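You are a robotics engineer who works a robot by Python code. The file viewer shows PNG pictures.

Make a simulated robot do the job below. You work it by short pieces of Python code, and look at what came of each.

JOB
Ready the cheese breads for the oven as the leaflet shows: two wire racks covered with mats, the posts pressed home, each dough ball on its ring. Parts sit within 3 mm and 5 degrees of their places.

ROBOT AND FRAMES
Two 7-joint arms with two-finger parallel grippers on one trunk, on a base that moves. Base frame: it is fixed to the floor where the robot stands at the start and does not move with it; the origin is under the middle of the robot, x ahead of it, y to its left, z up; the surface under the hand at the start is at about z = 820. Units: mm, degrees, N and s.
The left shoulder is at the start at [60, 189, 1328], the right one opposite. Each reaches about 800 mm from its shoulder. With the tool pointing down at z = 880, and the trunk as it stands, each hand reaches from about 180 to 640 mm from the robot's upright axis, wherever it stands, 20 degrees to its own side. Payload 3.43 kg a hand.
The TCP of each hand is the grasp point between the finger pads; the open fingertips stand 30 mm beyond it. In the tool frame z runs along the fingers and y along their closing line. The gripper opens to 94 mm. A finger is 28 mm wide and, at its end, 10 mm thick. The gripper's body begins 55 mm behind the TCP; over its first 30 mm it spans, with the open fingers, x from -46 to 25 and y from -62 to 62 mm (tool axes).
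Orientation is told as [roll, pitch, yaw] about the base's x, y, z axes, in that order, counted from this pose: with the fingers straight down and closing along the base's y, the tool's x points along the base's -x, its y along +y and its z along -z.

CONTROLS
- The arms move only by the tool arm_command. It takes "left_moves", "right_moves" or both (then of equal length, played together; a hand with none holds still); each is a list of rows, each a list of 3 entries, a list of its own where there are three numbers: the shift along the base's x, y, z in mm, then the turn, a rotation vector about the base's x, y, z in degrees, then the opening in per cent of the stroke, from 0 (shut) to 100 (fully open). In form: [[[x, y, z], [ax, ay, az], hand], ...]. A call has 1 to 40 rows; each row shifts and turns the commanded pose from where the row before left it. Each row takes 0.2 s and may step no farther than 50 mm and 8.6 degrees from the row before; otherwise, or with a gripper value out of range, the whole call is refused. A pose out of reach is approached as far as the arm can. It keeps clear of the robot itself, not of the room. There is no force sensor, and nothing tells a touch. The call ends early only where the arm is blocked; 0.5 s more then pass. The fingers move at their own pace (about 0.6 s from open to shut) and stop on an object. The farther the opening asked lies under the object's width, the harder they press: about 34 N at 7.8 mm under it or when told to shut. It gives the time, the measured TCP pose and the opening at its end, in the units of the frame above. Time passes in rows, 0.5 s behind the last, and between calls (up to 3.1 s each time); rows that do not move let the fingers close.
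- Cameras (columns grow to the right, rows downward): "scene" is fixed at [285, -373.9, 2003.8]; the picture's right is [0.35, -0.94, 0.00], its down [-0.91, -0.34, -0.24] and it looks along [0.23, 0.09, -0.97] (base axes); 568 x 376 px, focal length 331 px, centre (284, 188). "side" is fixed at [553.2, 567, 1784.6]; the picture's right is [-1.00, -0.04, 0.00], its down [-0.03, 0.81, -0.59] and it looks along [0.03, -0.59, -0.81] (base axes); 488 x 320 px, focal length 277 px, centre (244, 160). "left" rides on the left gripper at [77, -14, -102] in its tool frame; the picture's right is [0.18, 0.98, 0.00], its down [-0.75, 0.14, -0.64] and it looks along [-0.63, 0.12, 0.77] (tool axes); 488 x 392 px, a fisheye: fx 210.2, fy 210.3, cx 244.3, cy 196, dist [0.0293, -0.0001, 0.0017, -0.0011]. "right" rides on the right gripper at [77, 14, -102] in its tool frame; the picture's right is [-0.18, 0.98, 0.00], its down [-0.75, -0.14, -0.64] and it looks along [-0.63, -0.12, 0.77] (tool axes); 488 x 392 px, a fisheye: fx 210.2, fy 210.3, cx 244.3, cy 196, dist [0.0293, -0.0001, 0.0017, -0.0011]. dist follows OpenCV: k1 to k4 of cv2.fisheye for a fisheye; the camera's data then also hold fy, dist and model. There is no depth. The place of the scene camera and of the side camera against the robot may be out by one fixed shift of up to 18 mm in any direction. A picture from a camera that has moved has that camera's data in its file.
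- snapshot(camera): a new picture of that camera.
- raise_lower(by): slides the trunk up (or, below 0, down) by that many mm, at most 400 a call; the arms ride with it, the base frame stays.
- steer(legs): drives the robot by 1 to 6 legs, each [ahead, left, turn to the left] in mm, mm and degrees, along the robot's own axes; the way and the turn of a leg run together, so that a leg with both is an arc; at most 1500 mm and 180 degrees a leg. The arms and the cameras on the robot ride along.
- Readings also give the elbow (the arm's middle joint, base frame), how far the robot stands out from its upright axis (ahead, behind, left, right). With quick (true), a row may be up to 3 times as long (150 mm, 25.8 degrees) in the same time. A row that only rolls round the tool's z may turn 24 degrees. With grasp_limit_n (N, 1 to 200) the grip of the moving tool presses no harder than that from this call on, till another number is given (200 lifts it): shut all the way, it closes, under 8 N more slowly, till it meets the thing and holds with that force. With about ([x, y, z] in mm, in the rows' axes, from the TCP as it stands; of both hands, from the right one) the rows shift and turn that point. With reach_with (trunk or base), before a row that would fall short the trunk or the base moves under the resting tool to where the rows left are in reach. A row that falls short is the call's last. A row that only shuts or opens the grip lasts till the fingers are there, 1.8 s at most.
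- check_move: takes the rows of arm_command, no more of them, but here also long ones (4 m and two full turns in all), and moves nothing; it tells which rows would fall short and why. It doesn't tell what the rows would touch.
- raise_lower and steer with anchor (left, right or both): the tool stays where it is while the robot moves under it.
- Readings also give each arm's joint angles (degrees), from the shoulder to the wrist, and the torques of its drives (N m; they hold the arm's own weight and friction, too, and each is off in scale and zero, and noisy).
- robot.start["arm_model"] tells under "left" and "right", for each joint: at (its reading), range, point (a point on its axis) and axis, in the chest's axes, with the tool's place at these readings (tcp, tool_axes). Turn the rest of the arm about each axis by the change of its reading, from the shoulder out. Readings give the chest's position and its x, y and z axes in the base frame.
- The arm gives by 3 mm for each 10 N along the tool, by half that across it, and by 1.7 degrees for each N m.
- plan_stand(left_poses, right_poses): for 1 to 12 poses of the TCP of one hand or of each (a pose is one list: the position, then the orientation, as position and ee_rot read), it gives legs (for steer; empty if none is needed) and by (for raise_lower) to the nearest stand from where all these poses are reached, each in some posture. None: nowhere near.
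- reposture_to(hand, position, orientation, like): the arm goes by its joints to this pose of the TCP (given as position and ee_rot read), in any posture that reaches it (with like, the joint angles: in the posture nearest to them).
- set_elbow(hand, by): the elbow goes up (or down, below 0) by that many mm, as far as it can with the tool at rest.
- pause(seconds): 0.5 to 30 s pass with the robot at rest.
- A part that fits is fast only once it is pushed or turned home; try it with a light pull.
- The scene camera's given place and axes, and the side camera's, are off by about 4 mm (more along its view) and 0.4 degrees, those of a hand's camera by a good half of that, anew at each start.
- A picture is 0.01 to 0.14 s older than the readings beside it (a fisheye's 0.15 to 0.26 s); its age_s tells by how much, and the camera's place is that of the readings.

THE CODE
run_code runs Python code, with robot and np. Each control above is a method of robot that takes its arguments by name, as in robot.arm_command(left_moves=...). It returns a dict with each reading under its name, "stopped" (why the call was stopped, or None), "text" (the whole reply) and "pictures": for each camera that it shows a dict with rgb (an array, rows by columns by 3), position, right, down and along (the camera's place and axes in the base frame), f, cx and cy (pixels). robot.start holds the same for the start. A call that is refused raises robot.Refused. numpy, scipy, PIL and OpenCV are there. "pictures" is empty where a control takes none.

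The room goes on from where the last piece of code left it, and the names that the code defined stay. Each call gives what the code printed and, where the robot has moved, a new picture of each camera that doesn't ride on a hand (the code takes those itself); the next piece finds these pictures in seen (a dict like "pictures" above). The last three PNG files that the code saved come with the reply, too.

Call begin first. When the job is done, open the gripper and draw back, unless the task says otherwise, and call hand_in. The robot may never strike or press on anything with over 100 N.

Request:
begin()

```text
The code runs in /workdir/runs/start0.
t: 0.0
left_position: [406.1, 276.7, 1131.6]
left_ee_rot: [0.0, 0.0, 0.0]
left_opening: 94.1
left_joint angles: [14.3, 23.7, 21.3, 107.4, 0.0, 27.7, -14.3]
left_joint torques: [-1.48, -10.75, -7.88, -2.29, 0.01, -0.02, -0.05]
left_elbow: [254.8, 238.5, 1561.9]
right_position: [284.9, -382.2, 1056.2]
right_ee_rot: [-0.1, 0.2, 0.0]
right_opening: 93.9
right_joint angles: [41.0, 24.8, 34.0, 112.5, 0.0, 8.6, -41.0]
right_joint torques: [0.71, -10.16, -6.77, -1.89, 0.16, 0.16, 0.07]
right_elbow: [221.6, -333.9, 1526.0]
trunk travel left (down, up): [-900.0, 90.0]
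robot x, y, heading: [-0.5, 0.9, -0.0]
stands out: [457.0, 230.0, 339.0, 445.0]
chest position: [1.5, 0.5, 1328.1]
chest axes: [[1.0, 0.0, -0.0013], [0.0, 1.0, 0.0004], [0.0013, -0.0004, 1.0]]
at 0 s; pictures: scene, side
```

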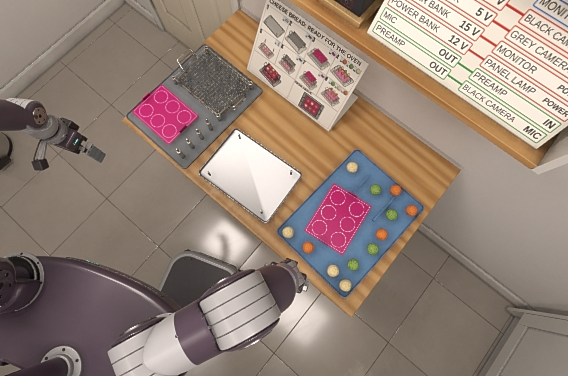

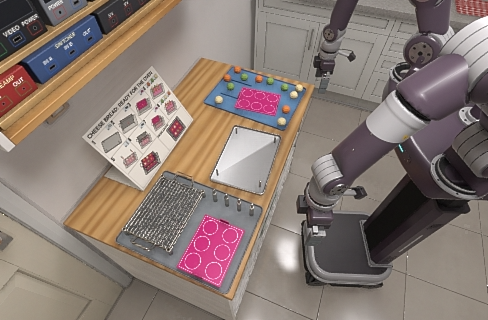

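```python
from PIL import Image
import cv2, json
print(robot.start.keys())
print(robot.start['arm_model'])
def save(p,name,s=1,crop=None):
    a=p['rgb'] if isinstance(p,dict) else p
    im=Image.fromarray(a)
    if crop: im=im.crop(crop)
    if s!=1: im=im.resize((int(im.width*s),int(im.height*s)),Image.LANCZOS)
    im.save(name)
S0=robot.start['pictures']
for k,v in S0.items(): print(k,{a:b for a,b in v.items() if a!='rgb'})
save(S0['scene'],'scene.png',4,(110,0,470,330))
save(S0['side'],'side.png',4,(50,40,330,320))
l=robot.snapshot(camera='left'); print(l['text'])
r=robot.snapshot(camera='right')
save(np.hstack([l['pictures']['left']['rgb'],r['pictures']['right']['rgb']]),'hands.png',1.6)
print({a:b for a,b in l['pictures']['left'].items() if a!='rgb'})
```

```text
dict_keys(['stopped', 'text', 't', 'left_position', 'left_ee_rot', 'left_opening', 'left_joint angles', 'left_joint torques', 'left_elbow', 'right_position', 'right_ee_rot', 'right_opening', 'right_joint angles', 'right_joint torques', 'right_elbow', 'trunk travel left (down, up)', 'robot x, y, heading', 'stands out', 'chest position', 'chest axes', 'pictures', 'arm_model'])
{'left': {'at': [14.34, 23.68, 21.28, 107.36, 0.01, 27.67, -14.35], 'range': [[-129.0, 129.0], [-18.0, 155.0], [-26.0, 95.0], [2.0, 147.0], [-164.0, 164.0], [-115.0, 55.0], [-172.0, 172.0]], 'point': [[58.4, 189.3, -99.6], [58.2, 189.4, 0.4], [119.8, 205.2, 145.9], [252.1, 239.1, 233.9], [320.9, 256.7, 173.4], [403.9, 277.8, 10.6], [404.0, 277.7, -59.4]], 'axis': [[-0.0013, 0.0004, 1.0], [-0.2477, 0.9688, -0.0007], [-0.2477, 0.9688, -0.0007], [-0.2477, 0.9688, -0.0007], [-0.4513, -0.1147, 0.885], [-0.2478, 0.9688, -0.0008], [-0.0015, 0.0004, 1.0]], 'slides': [False, False, False, False, False, False, False], 'tcp': [404.3, 277.7, -194.4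], 'tool_axes': [[-1.0, 0.0, -0.0015], [0.0, 1.0, -0.0004], [0.0015, -0.0004, -1.0]]}, 'right': {'at': [40.97, 24.81, 34.03, 112.5, 0.05, 8.64, -41.01], 'range': [[-129.0, 129.0], [-18.0, 155.0], [-26.0, 95.0], [2.0, 147.0], [-164.0, 164.0], [-115.0, 55.0], [-172.0, 172.0]], 'point': [[58.4, -188.3, -99.4], [58.2, -188.3, 0.6], [108.3, -231.9, 144.7], [224.4, -332.7, 197.4], [260.2, -363.8, 117.1], [281.4, -382.0, -64.7], [281.5, -382.0, -134.7]], 'axis': [[0.0013, -0.0004, -1.0], [0.6556, 0.7551, 0.0006], [0.6556, 0.7551, 0.0006], [0.6556, 0.7551, 0.0006], [0.115, -0.0991, -0.9884], [0.6562, 0.7546, 0.0007], [0.0016, -0.0005, -1.0]], 'slides': [False, False, False, False, False, False, False], 'tcp': [281.7, -382.1, -269.7], 'tool_axes': [[-1.0, 0.0, -0.0016], [0.0, 1.0, -0.0005], [0.0016, -0.0005, -1.0]]}}
scene {'position': array([ 285. , -373.9, 2003.8]), 'right': array([ 0.3506, -0.9365,  0.    ]), 'down': array([-0.9083, -0.3401, -0.2436]), 'along': array([ 0.2282,  0.0854, -0.9699]), 'f': 331.2, 'cx': 284.0, 'cy': 188.0, 'age_s': 0.094}
right {'position': array([ 208.9, -369.5, 1157.9]), 'right': array([ 1.832e-01,  9.831e-01, -3.000e-04]), 'down': array([ 0.7538, -0.1403,  0.6419]), 'along': array([ 0.6311, -0.1179, -0.7667]), 'f': 210.2, 'cx': 244.3, 'cy': 196.0, 'fy': 210.3, 'dist': array([ 0.0293, -0.0001,  0.0017, -0.0011]), 'model': 'fisheye', 'age_s': 0.203}
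left {'position': array([ 329.8,  263. , 1235.7]), 'right': array([-1.831e-01,  9.831e-01, -5.000e-04]), 'down': array([0.7551, 0.1409, 0.6404]), 'along': array([ 0.6295,  0.1169, -0.7681]), 'f': 210.2, 'cx': 244.3, 'cy': 196.0, 'fy': 210.3, 'dist': array([ 0.0293, -0.0001,  0.0017, -0.0011]), 'model': 'fisheye', 'age_s': 0.227}
side {'position': array([ 553.2,  567. , 1784.6]), 'right': array([-0.9991, -0.0425,  0.    ]), 'down': array([-0.0343,  0.8061, -0.5908]), 'along': array([ 0.0251, -0.5903, -0.8068]), 'f': 276.8, 'cx': 244.0, 'cy': 160.0, 'age_s': 0.092}
taken
{'position': array([ 329.8,  263. , 1235.7]), 'right': array([-1.831e-01,  9.831e-01, -5.000e-04]), 'down': array([0.7551, 0.1409, 0.6404]), 'along': array([ 0.6295,  0.1169, -0.7681]), 'f': 210.2, 'cx': 244.3, 'cy': 196.0, 'fy': 210.3, 'dist': array([ 0.0293, -0.0001,  0.0017, -0.0011]), 'model': 'fisheye', 'age_s': 0.227}
at 0 s; pictures: scene.png, side.png, hands.png
```

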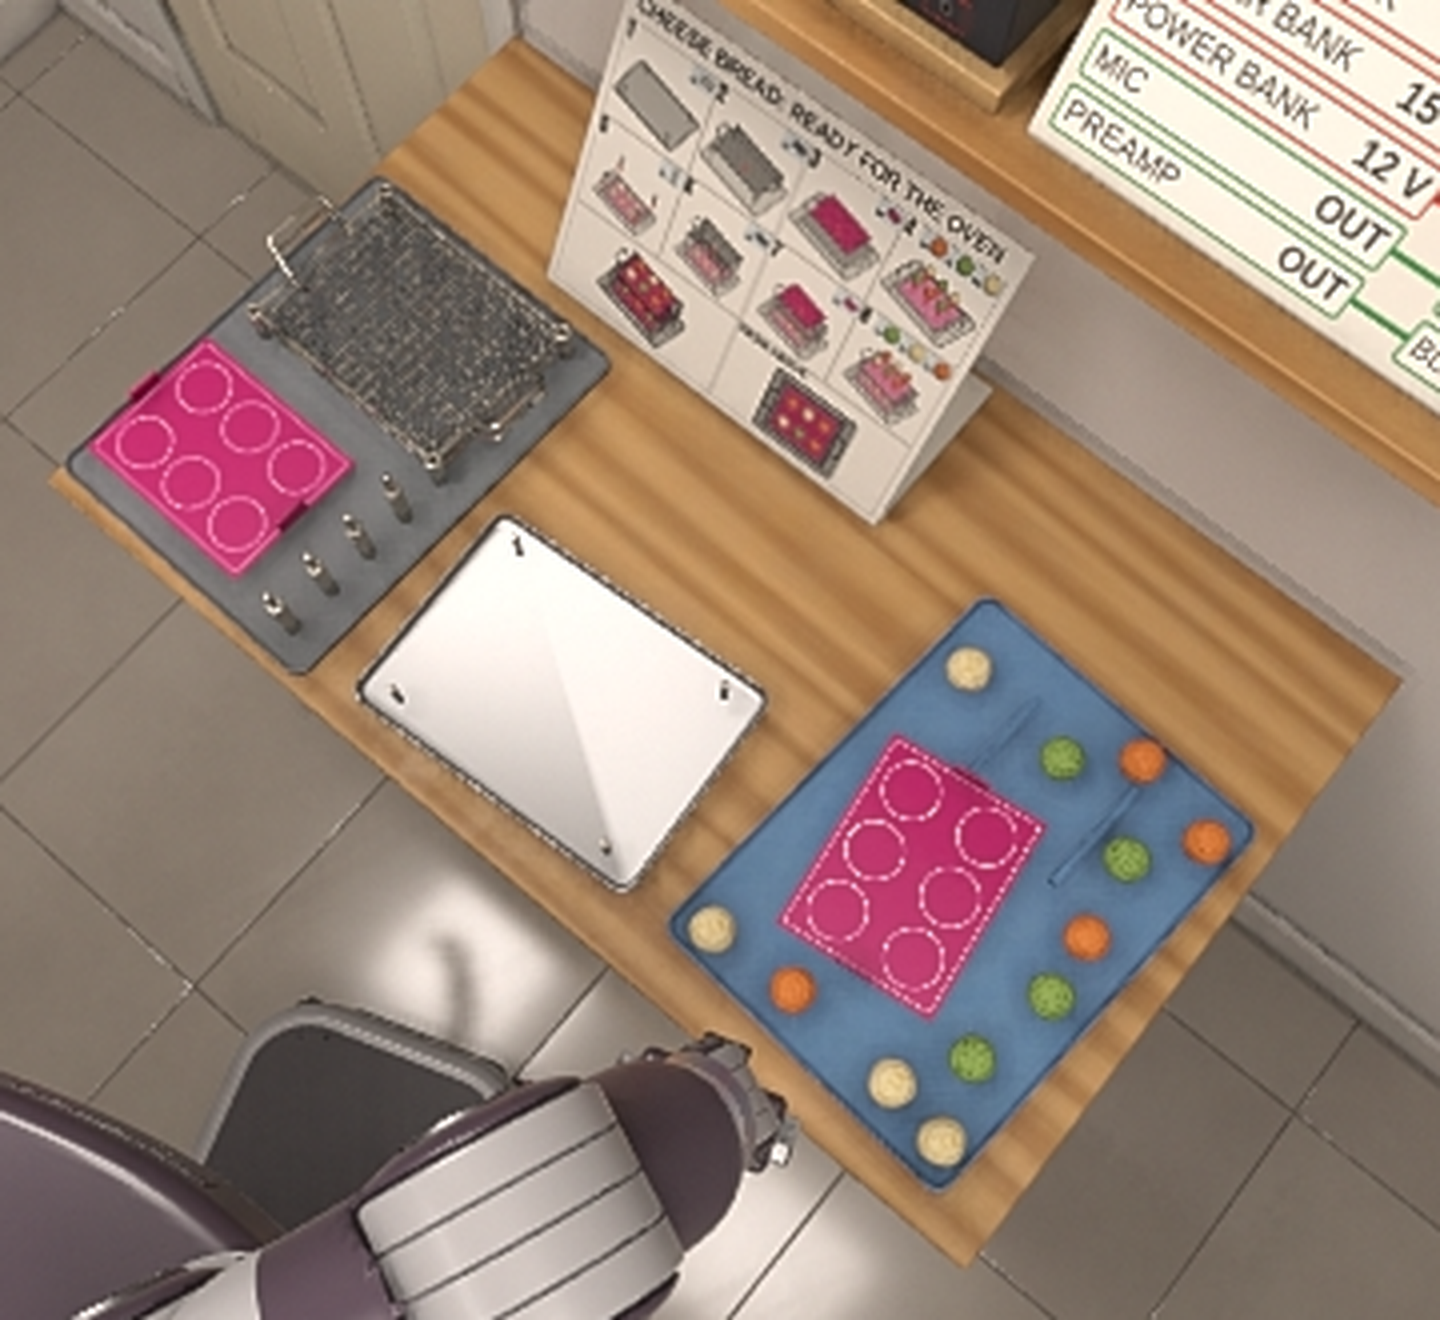

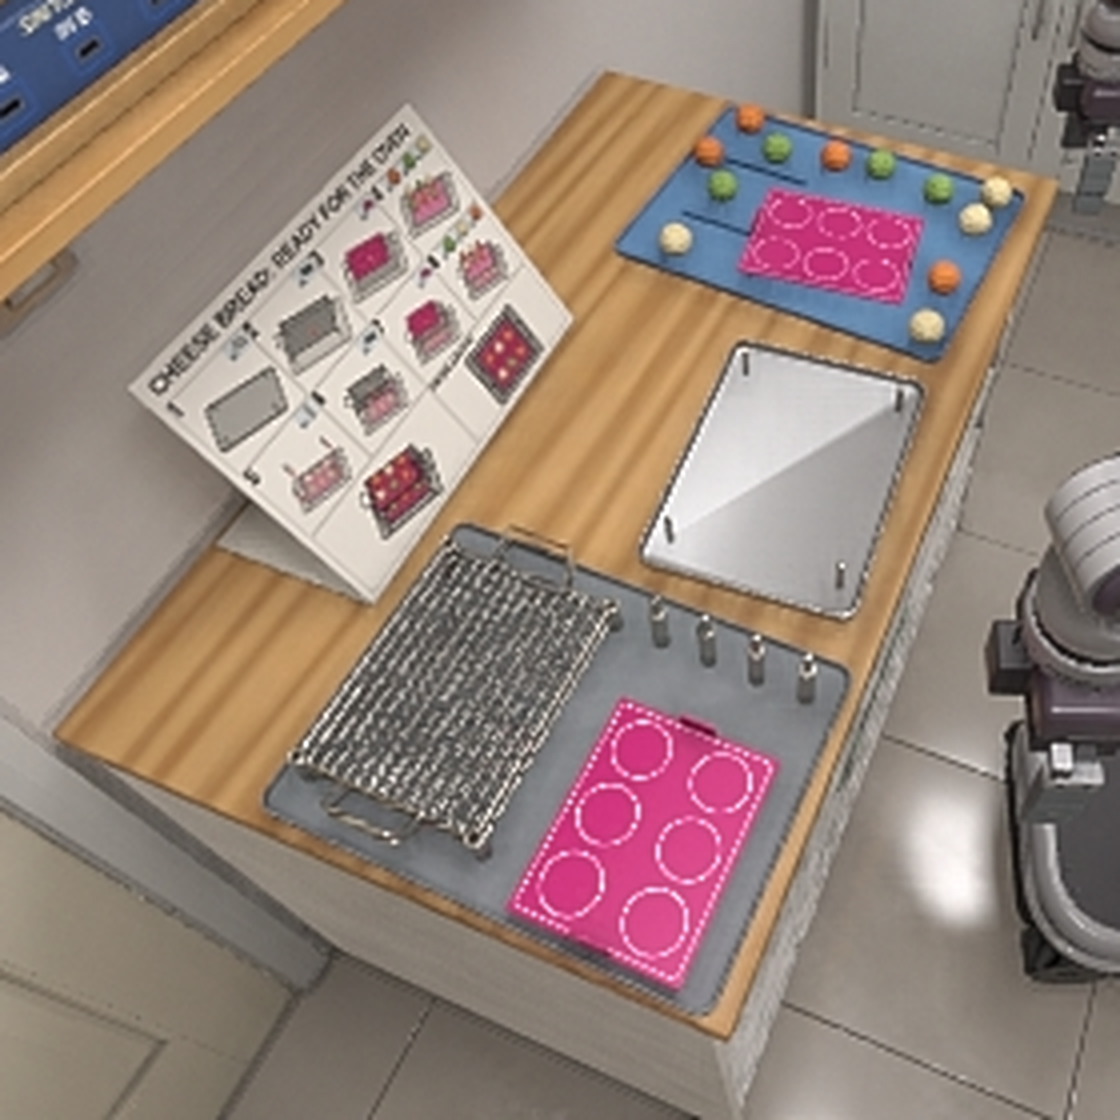

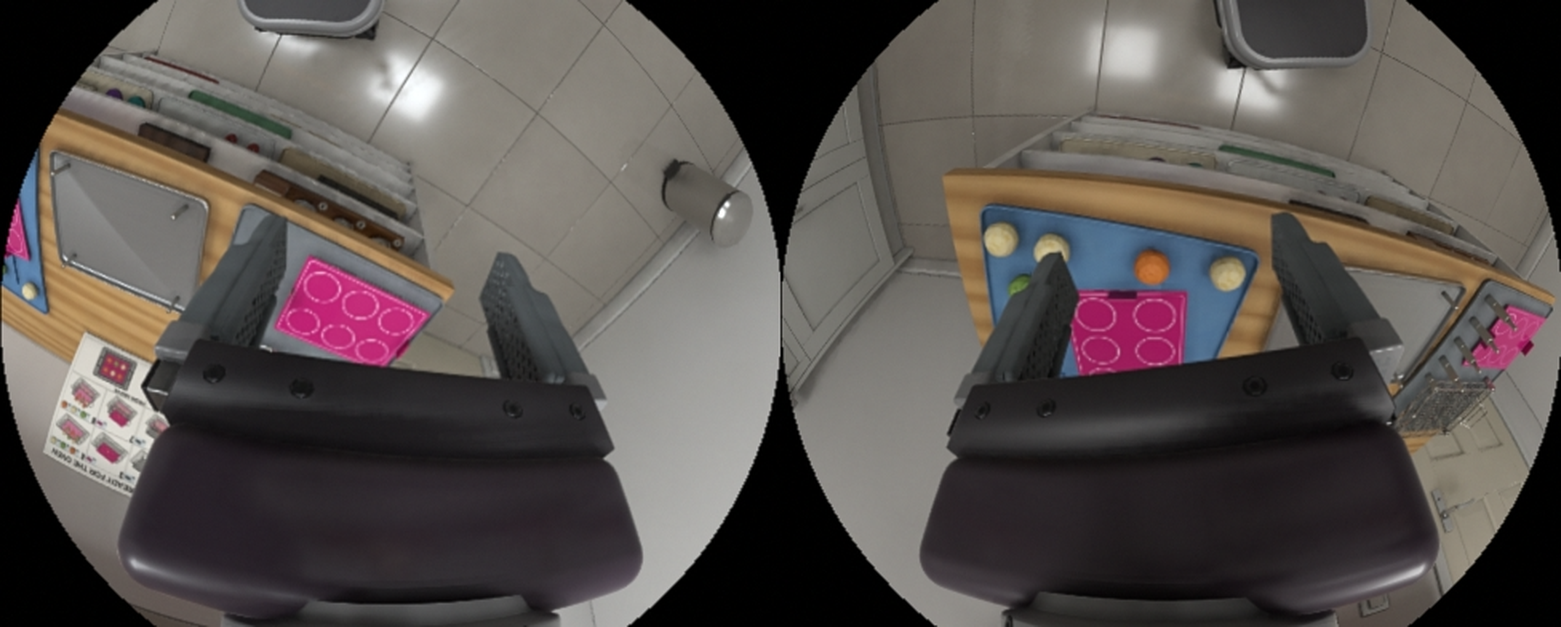

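```python
from scipy.spatial.transform import Rotation as Rot
from PIL import ImageDraw
def camR(p):
    R=np.array([p['right'],p['down'],p['along']],float)
    u,s,vt=np.linalg.svd(R); return u@vt
def proj(p,X):
    X=np.asarray(X,float); sh=X.shape[:-1]
    c=(X.reshape(-1,3)-p['position'])@camR(p).T
    if p.get('model')=='fisheye':
        r=np.hypot(c[:,0],c[:,1]); th=np.arctan2(r,c[:,2]); k=p['dist']
        td=th*(1+k[0]*th**2+k[1]*th**4+k[2]*th**6+k[3]*th**8)
        s=td/np.maximum(r,1e-9)
        uv=np.stack([p['f']*c[:,0]*s+p['cx'],p['fy']*c[:,1]*s+p['cy']],1)
    else:
        uv=np.stack([p['f']*c[:,0]/c[:,2]+p['cx'],p['f']*c[:,1]/c[:,2]+p['cy']],1)
    return uv.reshape(sh+(2,))
def ray(p,uv):
    uv=np.asarray(uv,float); sh=uv.shape[:-1]; uv=uv.reshape(-1,2)
    x=(uv[:,0]-p['cx'])/p['f']; y=(uv[:,1]-p['cy'])/p.get('fy',p['f'])
    if p.get('model')=='fisheye':
        td=np.hypot(x,y); th=td.copy(); k=p['dist']
        for i in range(20): th=td/(1+k[0]*th**2+k[1]*th**4+k[2]*th**6+k[3]*th**8)
        s=np.sin(th)/np.maximum(td,1e-9); d=np.stack([x*s,y*s,np.cos(th)],1)
    else:
        d=np.stack([x,y,np.ones_like(x)],1); d/=np.linalg.norm(d,axis=1)[:,None]
    return (d@camR(p)).reshape(sh+(3,))
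def onz(p,uv,z):
    d=ray(p,uv); t=(z-p['position'][2])/d[...,2]
    return p['position']+d*t[...,None]
def tri(obs):
    A=np.zeros((3,3));b=np.zeros(3)
    for p,uv in obs:
        d=ray(p,uv); M=np.eye(3)-np.outer(d,d); A+=M; b+=M@p['position']
    X=np.linalg.solve(A,b)
    return X,[np.round(proj(p,X)-np.array(uv),1) for p,uv in obs]
def sample(p,X):
    uv=(proj(p,X)-0.5).astype(np.float32)
    return cv2.remap(p['rgb'],uv[...,0],uv[...,1],cv2.INTER_CUBIC)
def ortho(p,x0,x1,y0,y1,z,s=1,grid=50):
    xs=x1-(np.arange(int((x1-x0)*s))+.5)/s; ys=y1-(np.arange(int((y1-y0)*s))+.5)/s
    X=np.stack(list(np.meshgrid(xs,ys,indexing='ij'))+[np.full((len(xs),len(ys)),z)],-1)
    im=Image.fromarray(sample(p,X)); d=ImageDraw.Draw(im,'RGBA')
    if grid:
        for x in range(int(np.ceil(x0/grid))*grid,int(x1)+1,grid):
            d.line([0,(x1-x)*s,im.width,(x1-x)*s],fill=(0,255,255,70)); d.text((2,(x1-x)*s),str(x),fill=(255,255,0,255))
        for y in range(int(np.ceil(y0/grid))*grid,int(y1)+1,grid):
            d.line([(y1-y)*s,0,(y1-y)*s,im.height],fill=(0,255,255,70)); d.text(((y1-y)*s+2,2),str(y),fill=(255,255,0,255))
    return np.array(im)
save(ortho(S0['scene'],200,1100,-800,400,820,1.2),'o1.png')
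save(ortho(S0['side'],200,1100,-800,400,820,1.2),'o2.png')
def sc(u,v): return (110+u/4,v/4)
def sd(u,v): return (50+u/4,40+v/4)
for n,a,b in [('tab FL',(50,482),(730,1035)),('tab FR',(968,1265),(1058,183)),('tab BR',(1402,682),(605,72)),('tab BL',(515,40),(55,737)),('leaf BL',(548,275),(372,602)),('leaf BR',(877,522),(572,320)),('leaf TR',(1033,257),(408,103)),('ball',(711,928),(926,325)),('post top',(270,600),(808,660)),('rack corner',(432,460),(612,608))]:
    print(n,tri([(S0['scene'],sc(*a)),(S0['side'],sd(*b))]))
```

```text
tab FL (array([595.35576519, 407.200654  , 827.88277001]), [array([ 0.1, -0.2]), array([0.2, 0.1])])
tab FR (array([ 228.43062679, -637.2978631 ,  829.24140122]), [array([ 0.1, -0.1]), array([0.1, 0. ])])
tab BR (array([ 860.685198  , -862.77645042,  825.45207909]), [array([ 0.8, -1.2]), array([0.8, 0.4])])
tab BL (array([1230.73263367,  184.893182  ,  821.61172403]), [array([ 0.2, -0.8]), array([0.9, 0.3])])
leaf BL (array([970.29791638,  39.5697026 , 836.67367533]), [array([ 0.2, -0.5]), array([0.6, 0.2])])
leaf BR (array([ 833.85021626, -353.32808332,  833.74695305]), [array([ 0.2, -0.4]), array([0.3, 0.1])])
leaf TR (array([ 970.1442015 , -400.95557365, 1093.02463324]), [array([ 0.5, -1.2]), array([0.8, 0.5])])
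ball (array([ 415.35633781, -340.67553413,  856.45127809]), [array([ 0.5, -0.7]), array([0.6, 0.2])])
post top (array([542.30585135, 120.67148015, 908.32934821]), [array([ 0.3, -0.4]), array([0.5, 0.2])])
rack corner (array([728.97940216,  54.99047354, 871.17400144]), [array([ 0.1, -0.2]), array([0.2, 0.1])])
at 0 s; pictures: o1.png, o2.png
```

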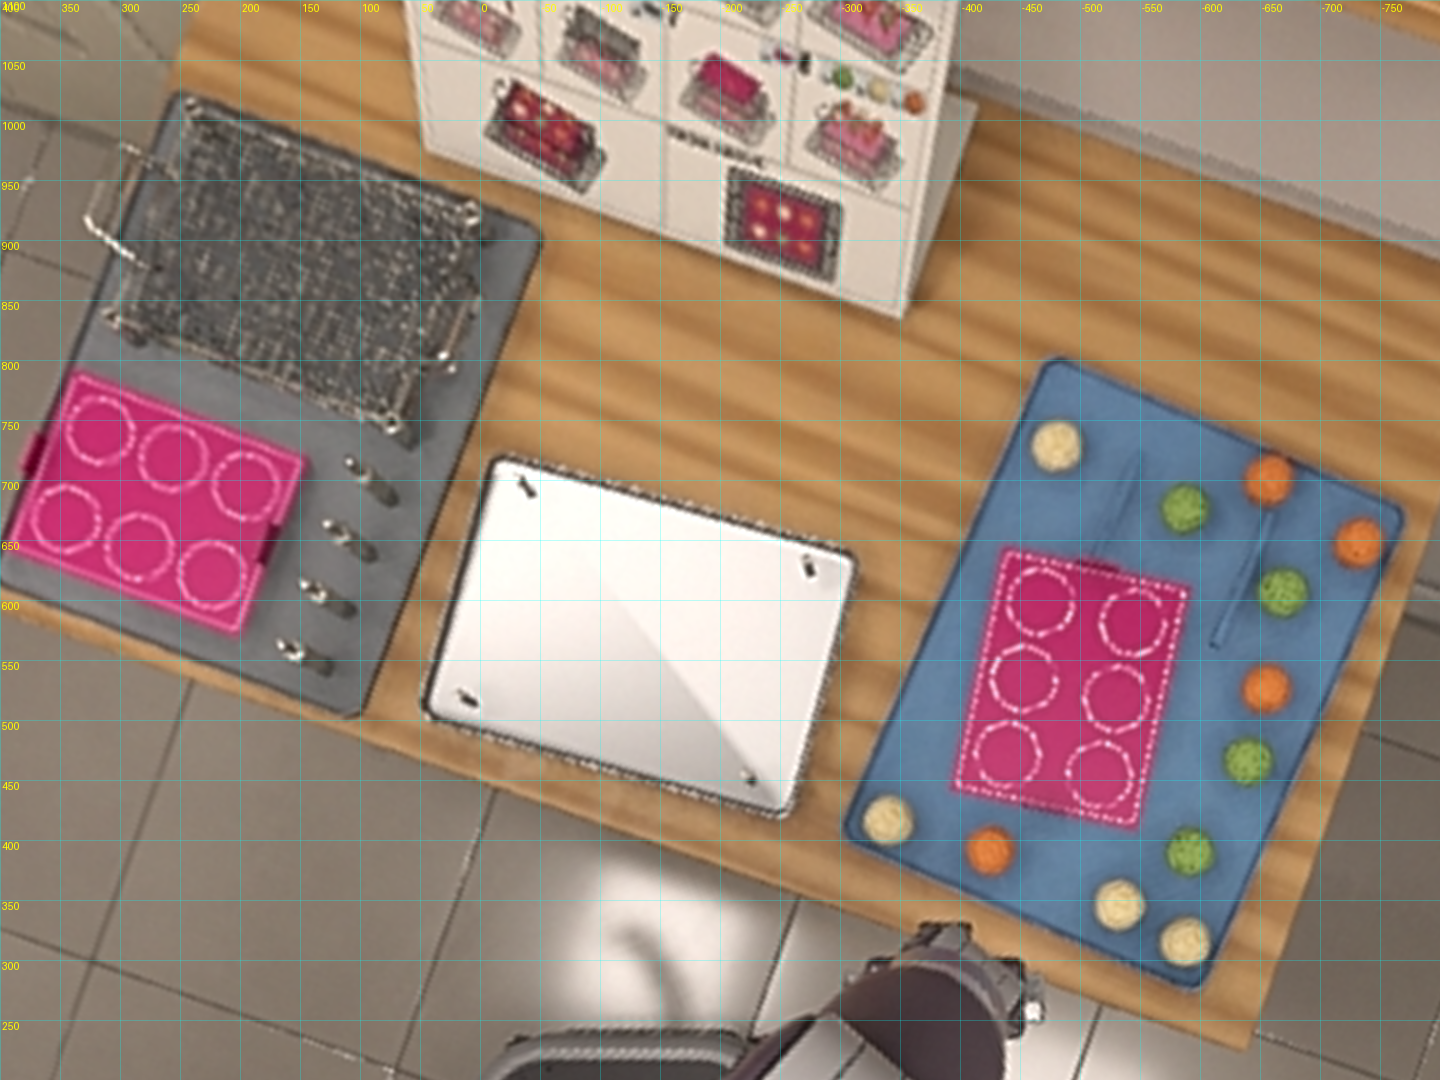

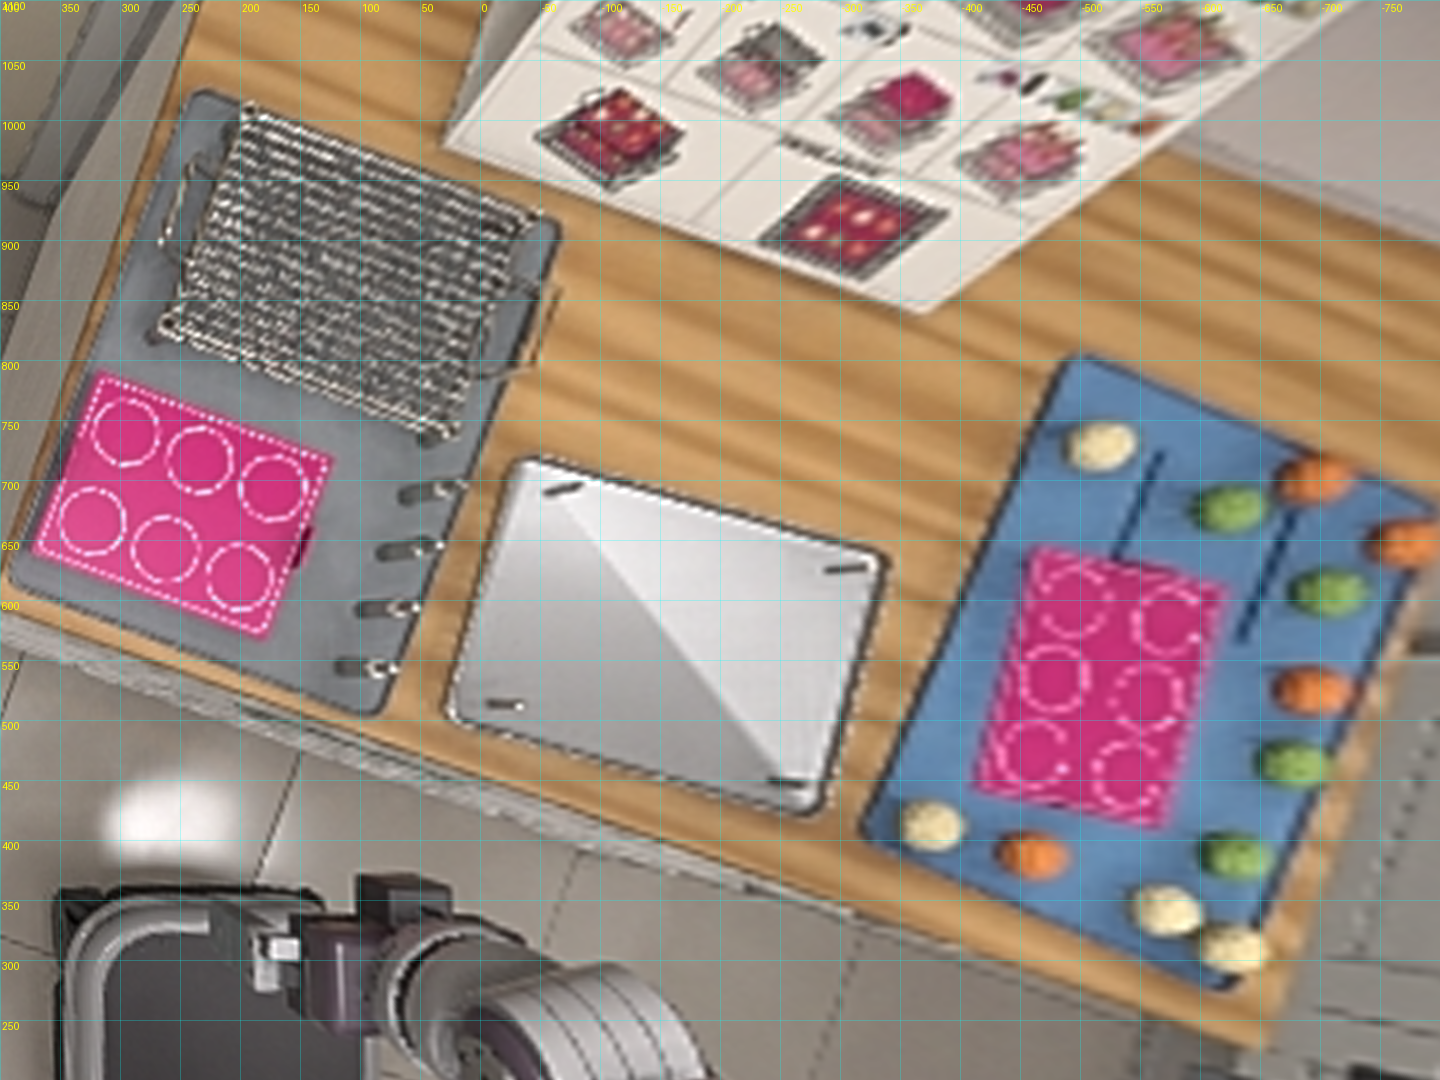

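```python
save(S0['scene'],'scene.png',2.6)
save(S0['side'],'side.png',3)
```

```text
at 0 s; pictures: scene.png, side.png
```

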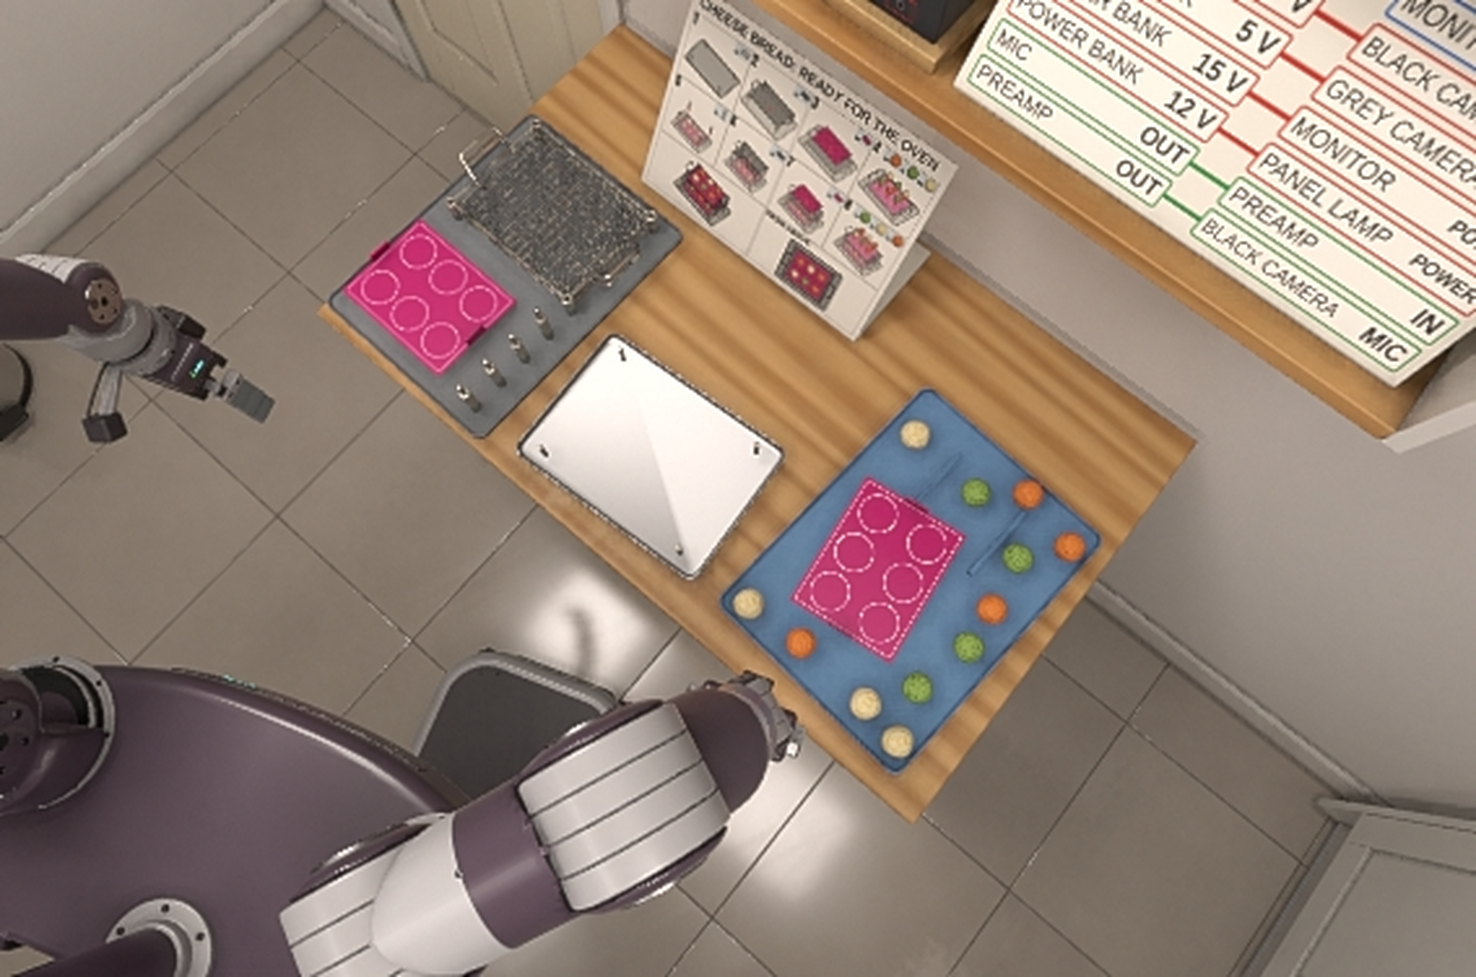

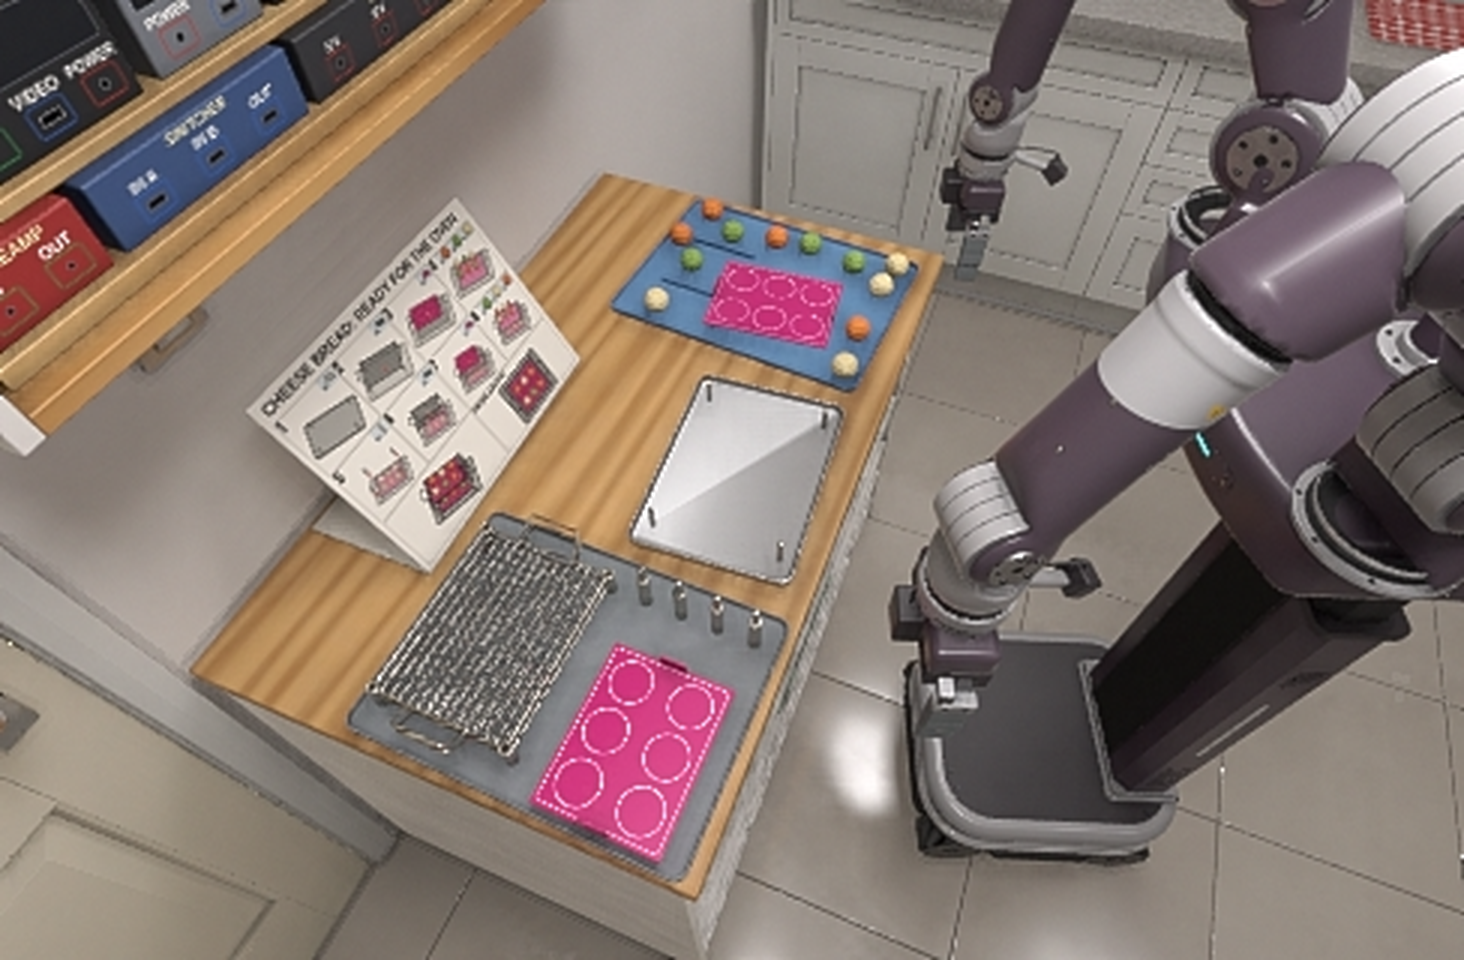

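```python
A=np.radians(-19.4); U=np.array([np.cos(A),np.sin(A),0]); V=np.array([-np.sin(A),np.cos(A),0]); Z=np.array([0,0,1.])
def uvz(X): X=np.asarray(X); return np.stack([X@U,X@V,X[...,2]],-1)
def B(u,v,z): return u*U+v*V+z*Z
p=S0['scene']; n=np.cross(ray(p,(1385/2.6,435/2.6)),ray(p,(830/2.6,55/2.6)))
for q in [(45,435),(545,5),(20,400)]:
    d=ray(S0['side'],np.array(q)/3); o=S0['side']['position']
    t=(p['position']-o)@n/(d@n); print('shelf',uvz(o+t*d))
for z in (0,100,200):
    print(z,[np.round(onz(S0['side'],np.array(q)/3,z)) for q in [(905,665),(915,820),(925,852),(1145,858),(1172,810),(960,840)]],np.round(onz(p,np.array([[490,650],[612,695]])/2.6,z)))
for X in [(595,407,828),(228,-637,829),(860,-862,825),(970,40,836),(834,-353,834),(970,-401,1093),(729,55,871),(542,120,908)]: print(uvz(np.array(X,float)).round())
print(robot.plan_stand(left_poses=[[905,280,930,0,0,-20]],right_poses=[[815,15,930,0,0,-20]]))
```

```text
shelf [ 846.77135021  574.73691262 1388.4541391 ]
shelf [ 865.61447881  -72.94157094 1369.06058192]
shelf [ 802.19725681  583.18970598 1448.0866656 ]
0 [array([ 191., -231.,    0.]), array([197., 108.,   0.]), array([183., 169.,   0.]), array([-255.,  161.,    0.]), array([-334.,   66.,   -0.]), array([110., 143.,   0.])] [[200. 202.   0.]
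 [205. -98.   0.]]
100 [array([ 211., -186.,  100.]), array([217., 134., 100.]), array([203., 191., 100.]), array([-210.,  184.,  100.]), array([-284.,   94.,  100.]), array([135., 167., 100.])] [[ 204.  173.  100.]
 [ 209. -112.  100.]]
200 [array([ 231., -141.,  200.]), array([237., 160., 200.]), array([224., 213., 200.]), array([-165.,  207.,  200.]), array([-235.,  122.,  200.]), array([160., 191., 200.])] [[ 209.  145.  200.]
 [ 213. -126.  200.]]
[426. 582. 828.]
[ 427. -525.  829.]
[1097. -527.  825.]
[902. 360. 836.]
[904. -56. 834.]
[1048.  -56. 1093.]
[669. 294. 871.]
[471. 293. 908.]
{'stopped': None, 'text': 'legs: [[300.0, 300.0, 0.0], [0.0, 0.0, -15.0]]\nby: -200.0', 'legs': [[300.0, 300.0, 0.0], [0.0, 0.0, -15.0]], 'by': -200.0, 'pictures': {}}
at 0 s; pictures: scene, side
```

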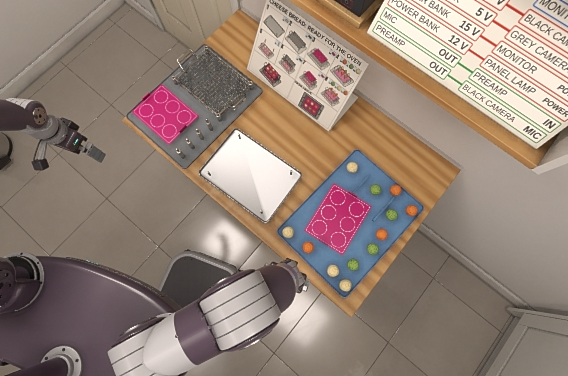

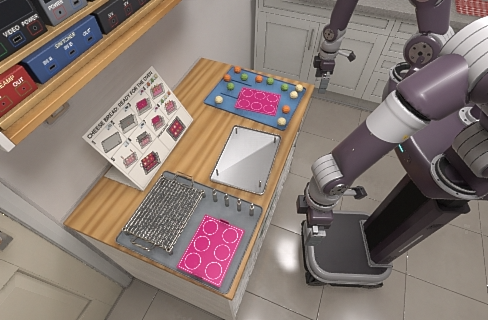

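```python
r=robot.steer(legs=[[0,0,-19.4],[140,150,0]]); print(r['text'])
```

```text
t: 3.3
left_position: [664.1, 219.4, 1132.8]
left_ee_rot: [0.0, 0.2, -19.8]
left_opening: 94.1
left_joint angles: [14.4, 23.6, 21.3, 107.4, -0.1, 27.8, -14.3]
left_joint torques: [-1.4, -11.01, -7.71, -1.96, 0.07, -0.08, -0.06]
left_elbow: [503.8, 232.8, 1562.6]
right_position: [325.4, -361.2, 1057.3]
right_ee_rot: [0.0, 0.1, -19.7]
right_opening: 93.9
right_joint angles: [41.0, 24.7, 34.0, 112.6, -0.1, 8.7, -40.9]
right_joint torques: [1.12, -10.4, -6.6, -1.5, 0.19, 0.09, 0.02]
right_elbow: [287.1, -294.8, 1526.1]
trunk travel left (down, up): [-900.0, 90.0]
robot x, y, heading: [187.0, 95.8, -19.6]
stands out: [457.0, 264.0, 339.0, 444.0]
chest position: [189.0, 94.9, 1327.3]
chest axes: [[0.9413, -0.3376, -0.0018], [0.3376, 0.9413, -0.0001], [0.0018, -0.0005, 1.0]]
at 3 s; pictures: scene, side
```

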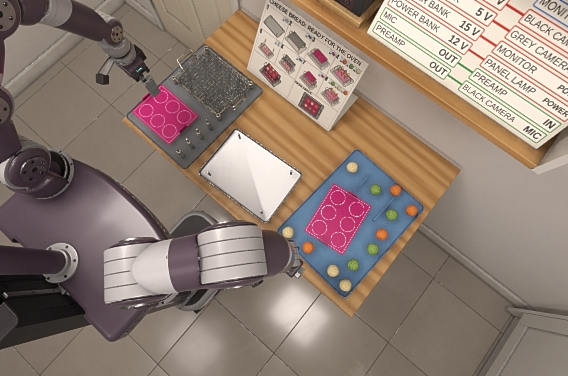

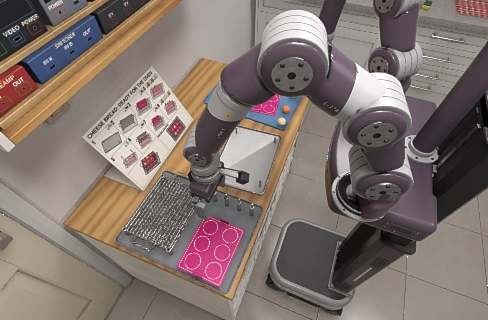

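```python
R0=np.diag([-1.,1,-1])
def Rof(rpy): return Rot.from_euler('xyz',rpy,degrees=True).as_matrix()@R0
def rpyof(R): return Rot.from_matrix(R@R0).as_euler('xyz',degrees=True)
def RT(yaw=0,pitch=0,roll=0):
    # orientation in the table frame: yaw about z, then forward lean (pitch>0: fingers point to the tool's front)
    return Rot.from_euler('z',np.degrees(A)+yaw,degrees=True).as_matrix()@Rot.from_euler('y',-pitch,degrees=True).as_matrix()@Rot.from_euler('x',roll,degrees=True).as_matrix()@R0
last=r
CMD={}
GR={'left':100,'right':100}
def meas(h): return np.array(last[h+'_position'],float),Rof(last[h+'_ee_rot'])
def sync(hs=('left','right')):
    for h in hs: CMD[h]=meas(h)
sync()
def show(hs=('left','right')):
    for h in hs:
        p,R=meas(h); c=CMD[h]
        print(h,'uvz',uvz(p).round(1),'rpy',np.round(last[h+'_ee_rot'],1),'err',uvz(p-c[0]).round(1),Rot.from_matrix(R@c[1].T).as_rotvec(degrees=True).round(1),'open',last[h+'_opening'],'q',np.round(last[h+'_joint angles']).astype(int).tolist())
    if last['stopped']: print('STOPPED',last['stopped'])
def mkrows(h,p,R,n,g=None,start=None):
    p0,Rr=start if start is not None else CMD[h]
    d=(p-p0)/n; w=Rot.from_matrix(R@Rr.T).as_rotvec(degrees=True)/n
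    return [[d.tolist(),w.tolist(),float(GR[h] if g is None else g)] for i in range(n)]
def nrows(h,p,R,step,rstep):
    p0,Rr=CMD[h]
    return max(1,int(np.ceil(np.linalg.norm(p-p0)/step)),int(np.ceil(np.degrees(Rot.from_matrix(R@Rr.T).magnitude())/rstep)))
def go(left=None,right=None,step=30,rstep=7,check=True,quiet=False,**kw):
    global last
    T={}
    for h,t in (('left',left),('right',right)):
        if t is None: continue
        if not isinstance(t,tuple): t=(t,None)
        T[h]=(np.array(t[0],float) if t[0] is not None else CMD[h][0], t[1] if t[1] is not None else CMD[h][1])
    n=max(nrows(h,*T[h],step,rstep) for h in T)
    rows={h+'_moves':mkrows(h,*T[h],n) for h in T}
    if check:
        m=min(n,40)
        c=robot.check_move(**{h+'_moves':mkrows(h,*T[h],m) for h in T})
        if 'short' in c['text'] and 'no row' not in c['text'].lower(): 
            print('CHECK',c['text']); raise RuntimeError('out of reach')
    for i in range(0,n,40):
        last=robot.arm_command(**{k:v[i:i+40] for k,v in rows.items()},**kw)
        if last['stopped']:
            print(last['text']); sync(list(T)); raise RuntimeError('stopped')
    for h in T: CMD[h]=T[h]
    if not quiet: show(list(T))
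    return last
def grip(left=None,right=None,n=1,**kw):
    global last
    a={}
    for h,g in (('left',left),('right',right)):
        if g is None: continue
        GR[h]=g; a[h+'_moves']=[[[0,0,0],[0,0,0],float(g)]]*n
    last=robot.arm_command(**a,**kw); show([k[:-6] for k in a])
PIC={}
def snap(h,name=None):
    p=robot.snapshot(camera=h)['pictures'][h]
    if name: PIC[name]=p
    return p
tp=B(840,200,1090); tR=RT(0,45)
print(robot.check_move(left_moves=mkrows('left',tp,tR,12)))
```

```text
{'stopped': None, 'text': 'every row is in reach', 'every row is in reach': '', 'pictures': {}}
at 3 s; pictures: scene, side
```

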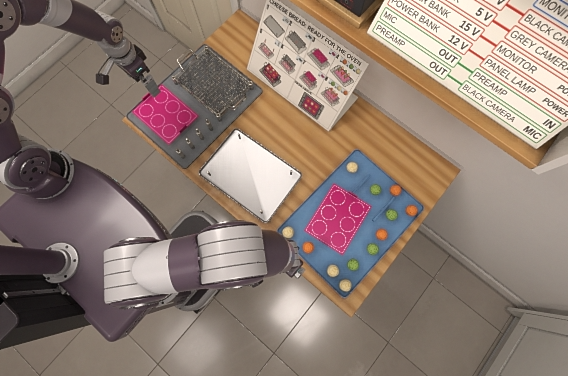

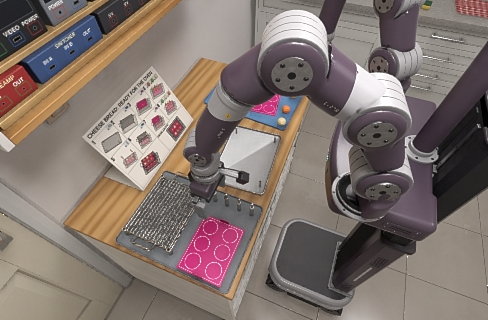

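```python
go(left=(tp,tR))
p=snap('left','leaf0')
save(np.rot90(p['rgb'],2).copy(),'l.png',3)
```

```text
left uvz [ 836.9  198.1 1092. ] rpy [ -0.3 -45.1 -19. ] err [-3.1 -1.9  2. ] [-0.2 -0.   0.2] open 94.1 q [-16, 48, 52, 28, -54, 14, 66]
at 7 s; pictures: scene, side, l.png
```

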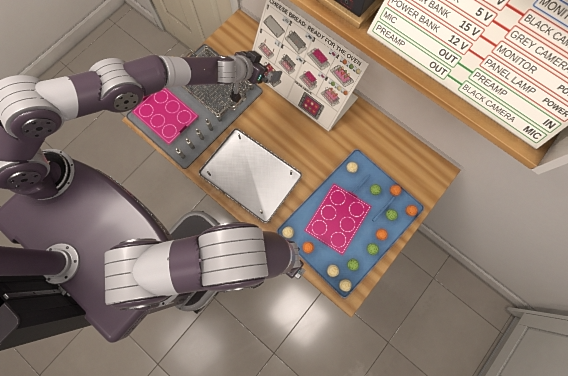

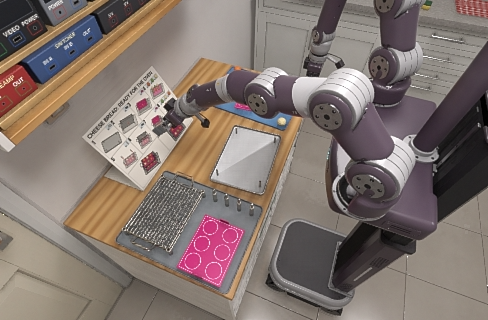

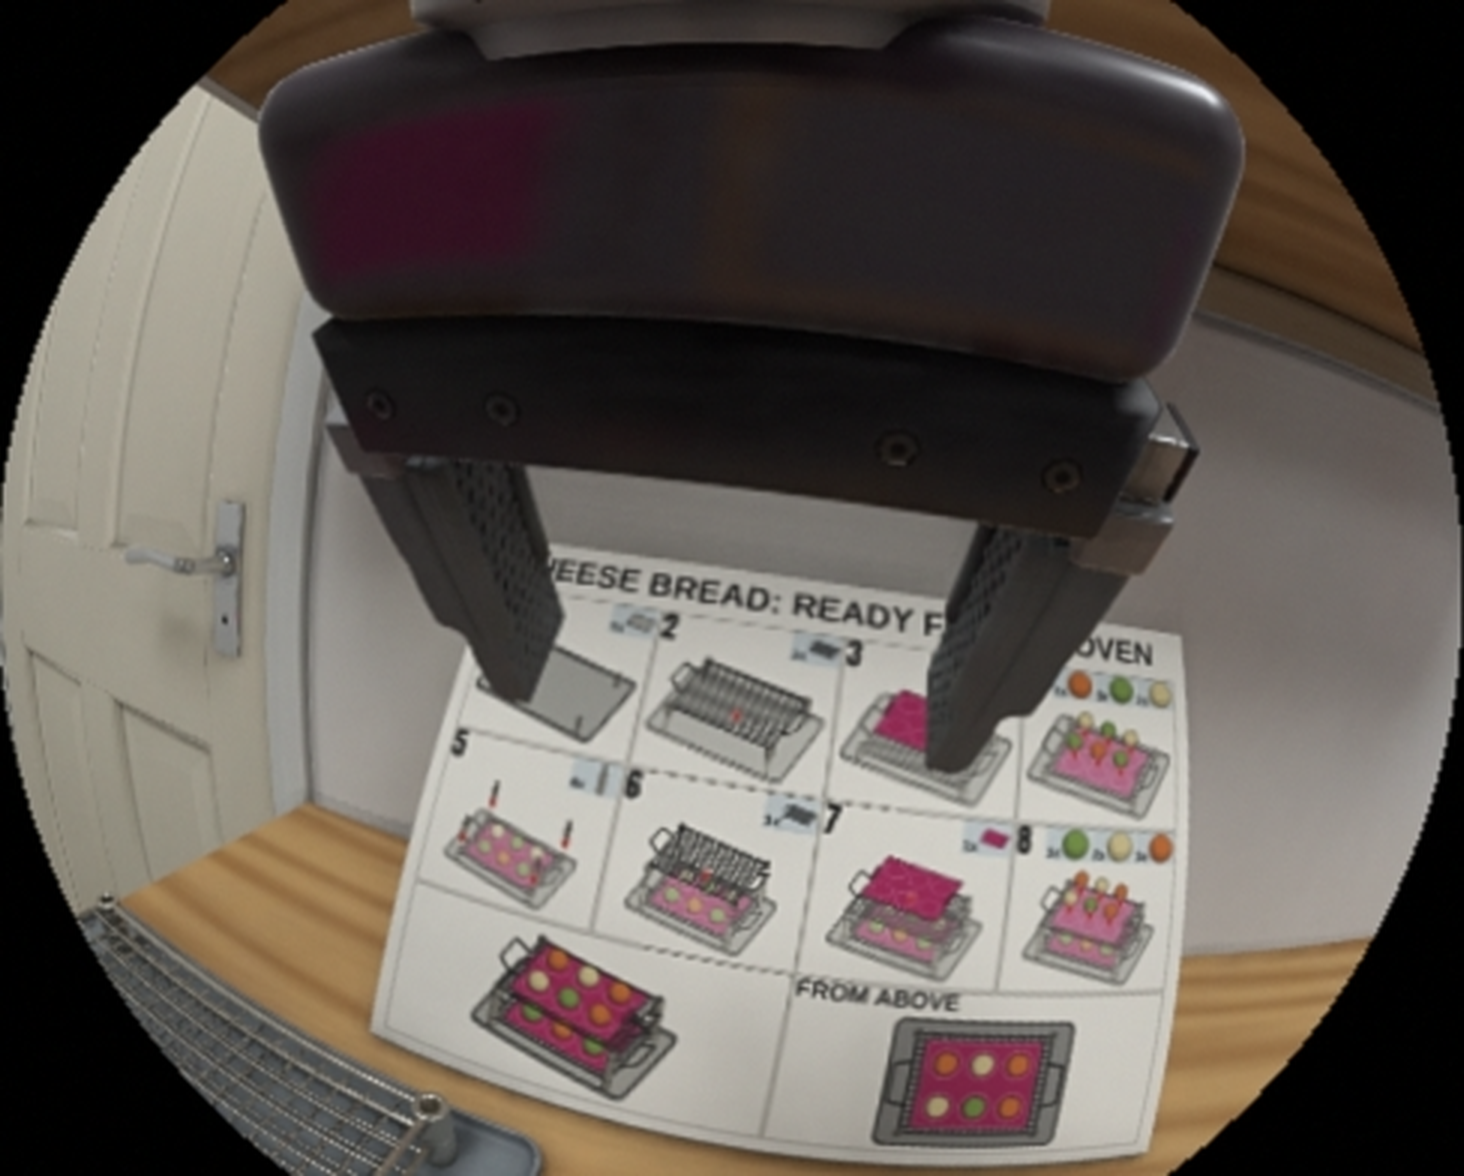

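```python
def lf(u,v): return (488-u/3,392-v/3)
obs={'BL':((548,275),(372,602),(371,1030)),'BR':((877,522),(572,320),(1148,1152)),'TR':((1033,257),(408,103),(1181,636))}
LP={}
for k,(a,b,c) in obs.items():
    X,e=tri([(S0['scene'],sc(*a)),(S0['side'],sd(*b)),(PIC['leaf0'],lf(*c))]); LP[k]=X; print(k,uvz(X).round(1),e)
def leafview(p,s=3):
    ex=(LP['BR']-LP['BL']); W=np.linalg.norm(ex); ex/=W; ey=LP['TR']-LP['BR']; H=np.linalg.norm(ey); ey/=H
    a=np.arange(int(W*s))/s; b=H-np.arange(int(H*s))/s
    return sample(p,LP['BL']+a[None,:,None]*ex+b[:,None,None]*ey)
last=robot.raise_lower(by=-80,anchor='left'); print(last['text']); sync()
print(robot.check_move(left_moves=mkrows('left',B(915,240,1050),RT(0,52),12))['text'])
print(robot.check_move(right_moves=mkrows('right',B(915,20,1050),RT(0,52),20))['text'])
```

```text
BL [901.6 360.  838.8] [array([ 0. , -0.8]), array([0.4, 0.1]), array([-0.3, -1. ])]
BR [907.8 -54.7 829.1] [array([ 0.3, -0.8]), array([-0.4,  0.8]), array([-3.4, -0.9])]
TR [1053.   -53.5 1088.9] [array([ 0.5, -1.8]), array([-0.2,  1.5]), array([-3.7, -0. ])]
t: 10.3
left_position: [855.7, -91.1, 1091.9]
left_ee_rot: [-0.3, -45.1, -19.0]
left_opening: 94.1
left_joint angles: [-15.9, 39.5, 46.1, 38.8, -45.4, 16.2, 56.2]
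left_joint torques: [-1.72, -15.9, -11.36, -4.53, -0.11, -0.45, -0.08]
left_elbow: [519.6, 99.3, 1362.4]
right_position: [324.5, -361.9, 976.2]
right_ee_rot: [0.1, 0.1, -19.7]
right_opening: 93.9
right_joint angles: [41.0, 24.0, 39.8, 108.1, 0.1, 8.1, -41.1]
right_joint torques: [0.6, -10.55, -6.98, -1.67, 0.14, 0.19, 0.03]
right_elbow: [288.8, -298.5, 1447.1]
trunk travel left (down, up): [-834.0, 156.0]
robot x, y, heading: [186.9, 95.8, -19.6]
stands out: [724.0, 264.0, 269.0, 445.0]
chest position: [187.9, 94.0, 1261.0]
chest axes: [[0.9412, -0.3377, -0.0018], [0.3377, 0.9412, 0.001], [0.0014, -0.0016, 1.0]]
every row is in reach
every row is in reach
at 10 s; pictures: scene, side
```

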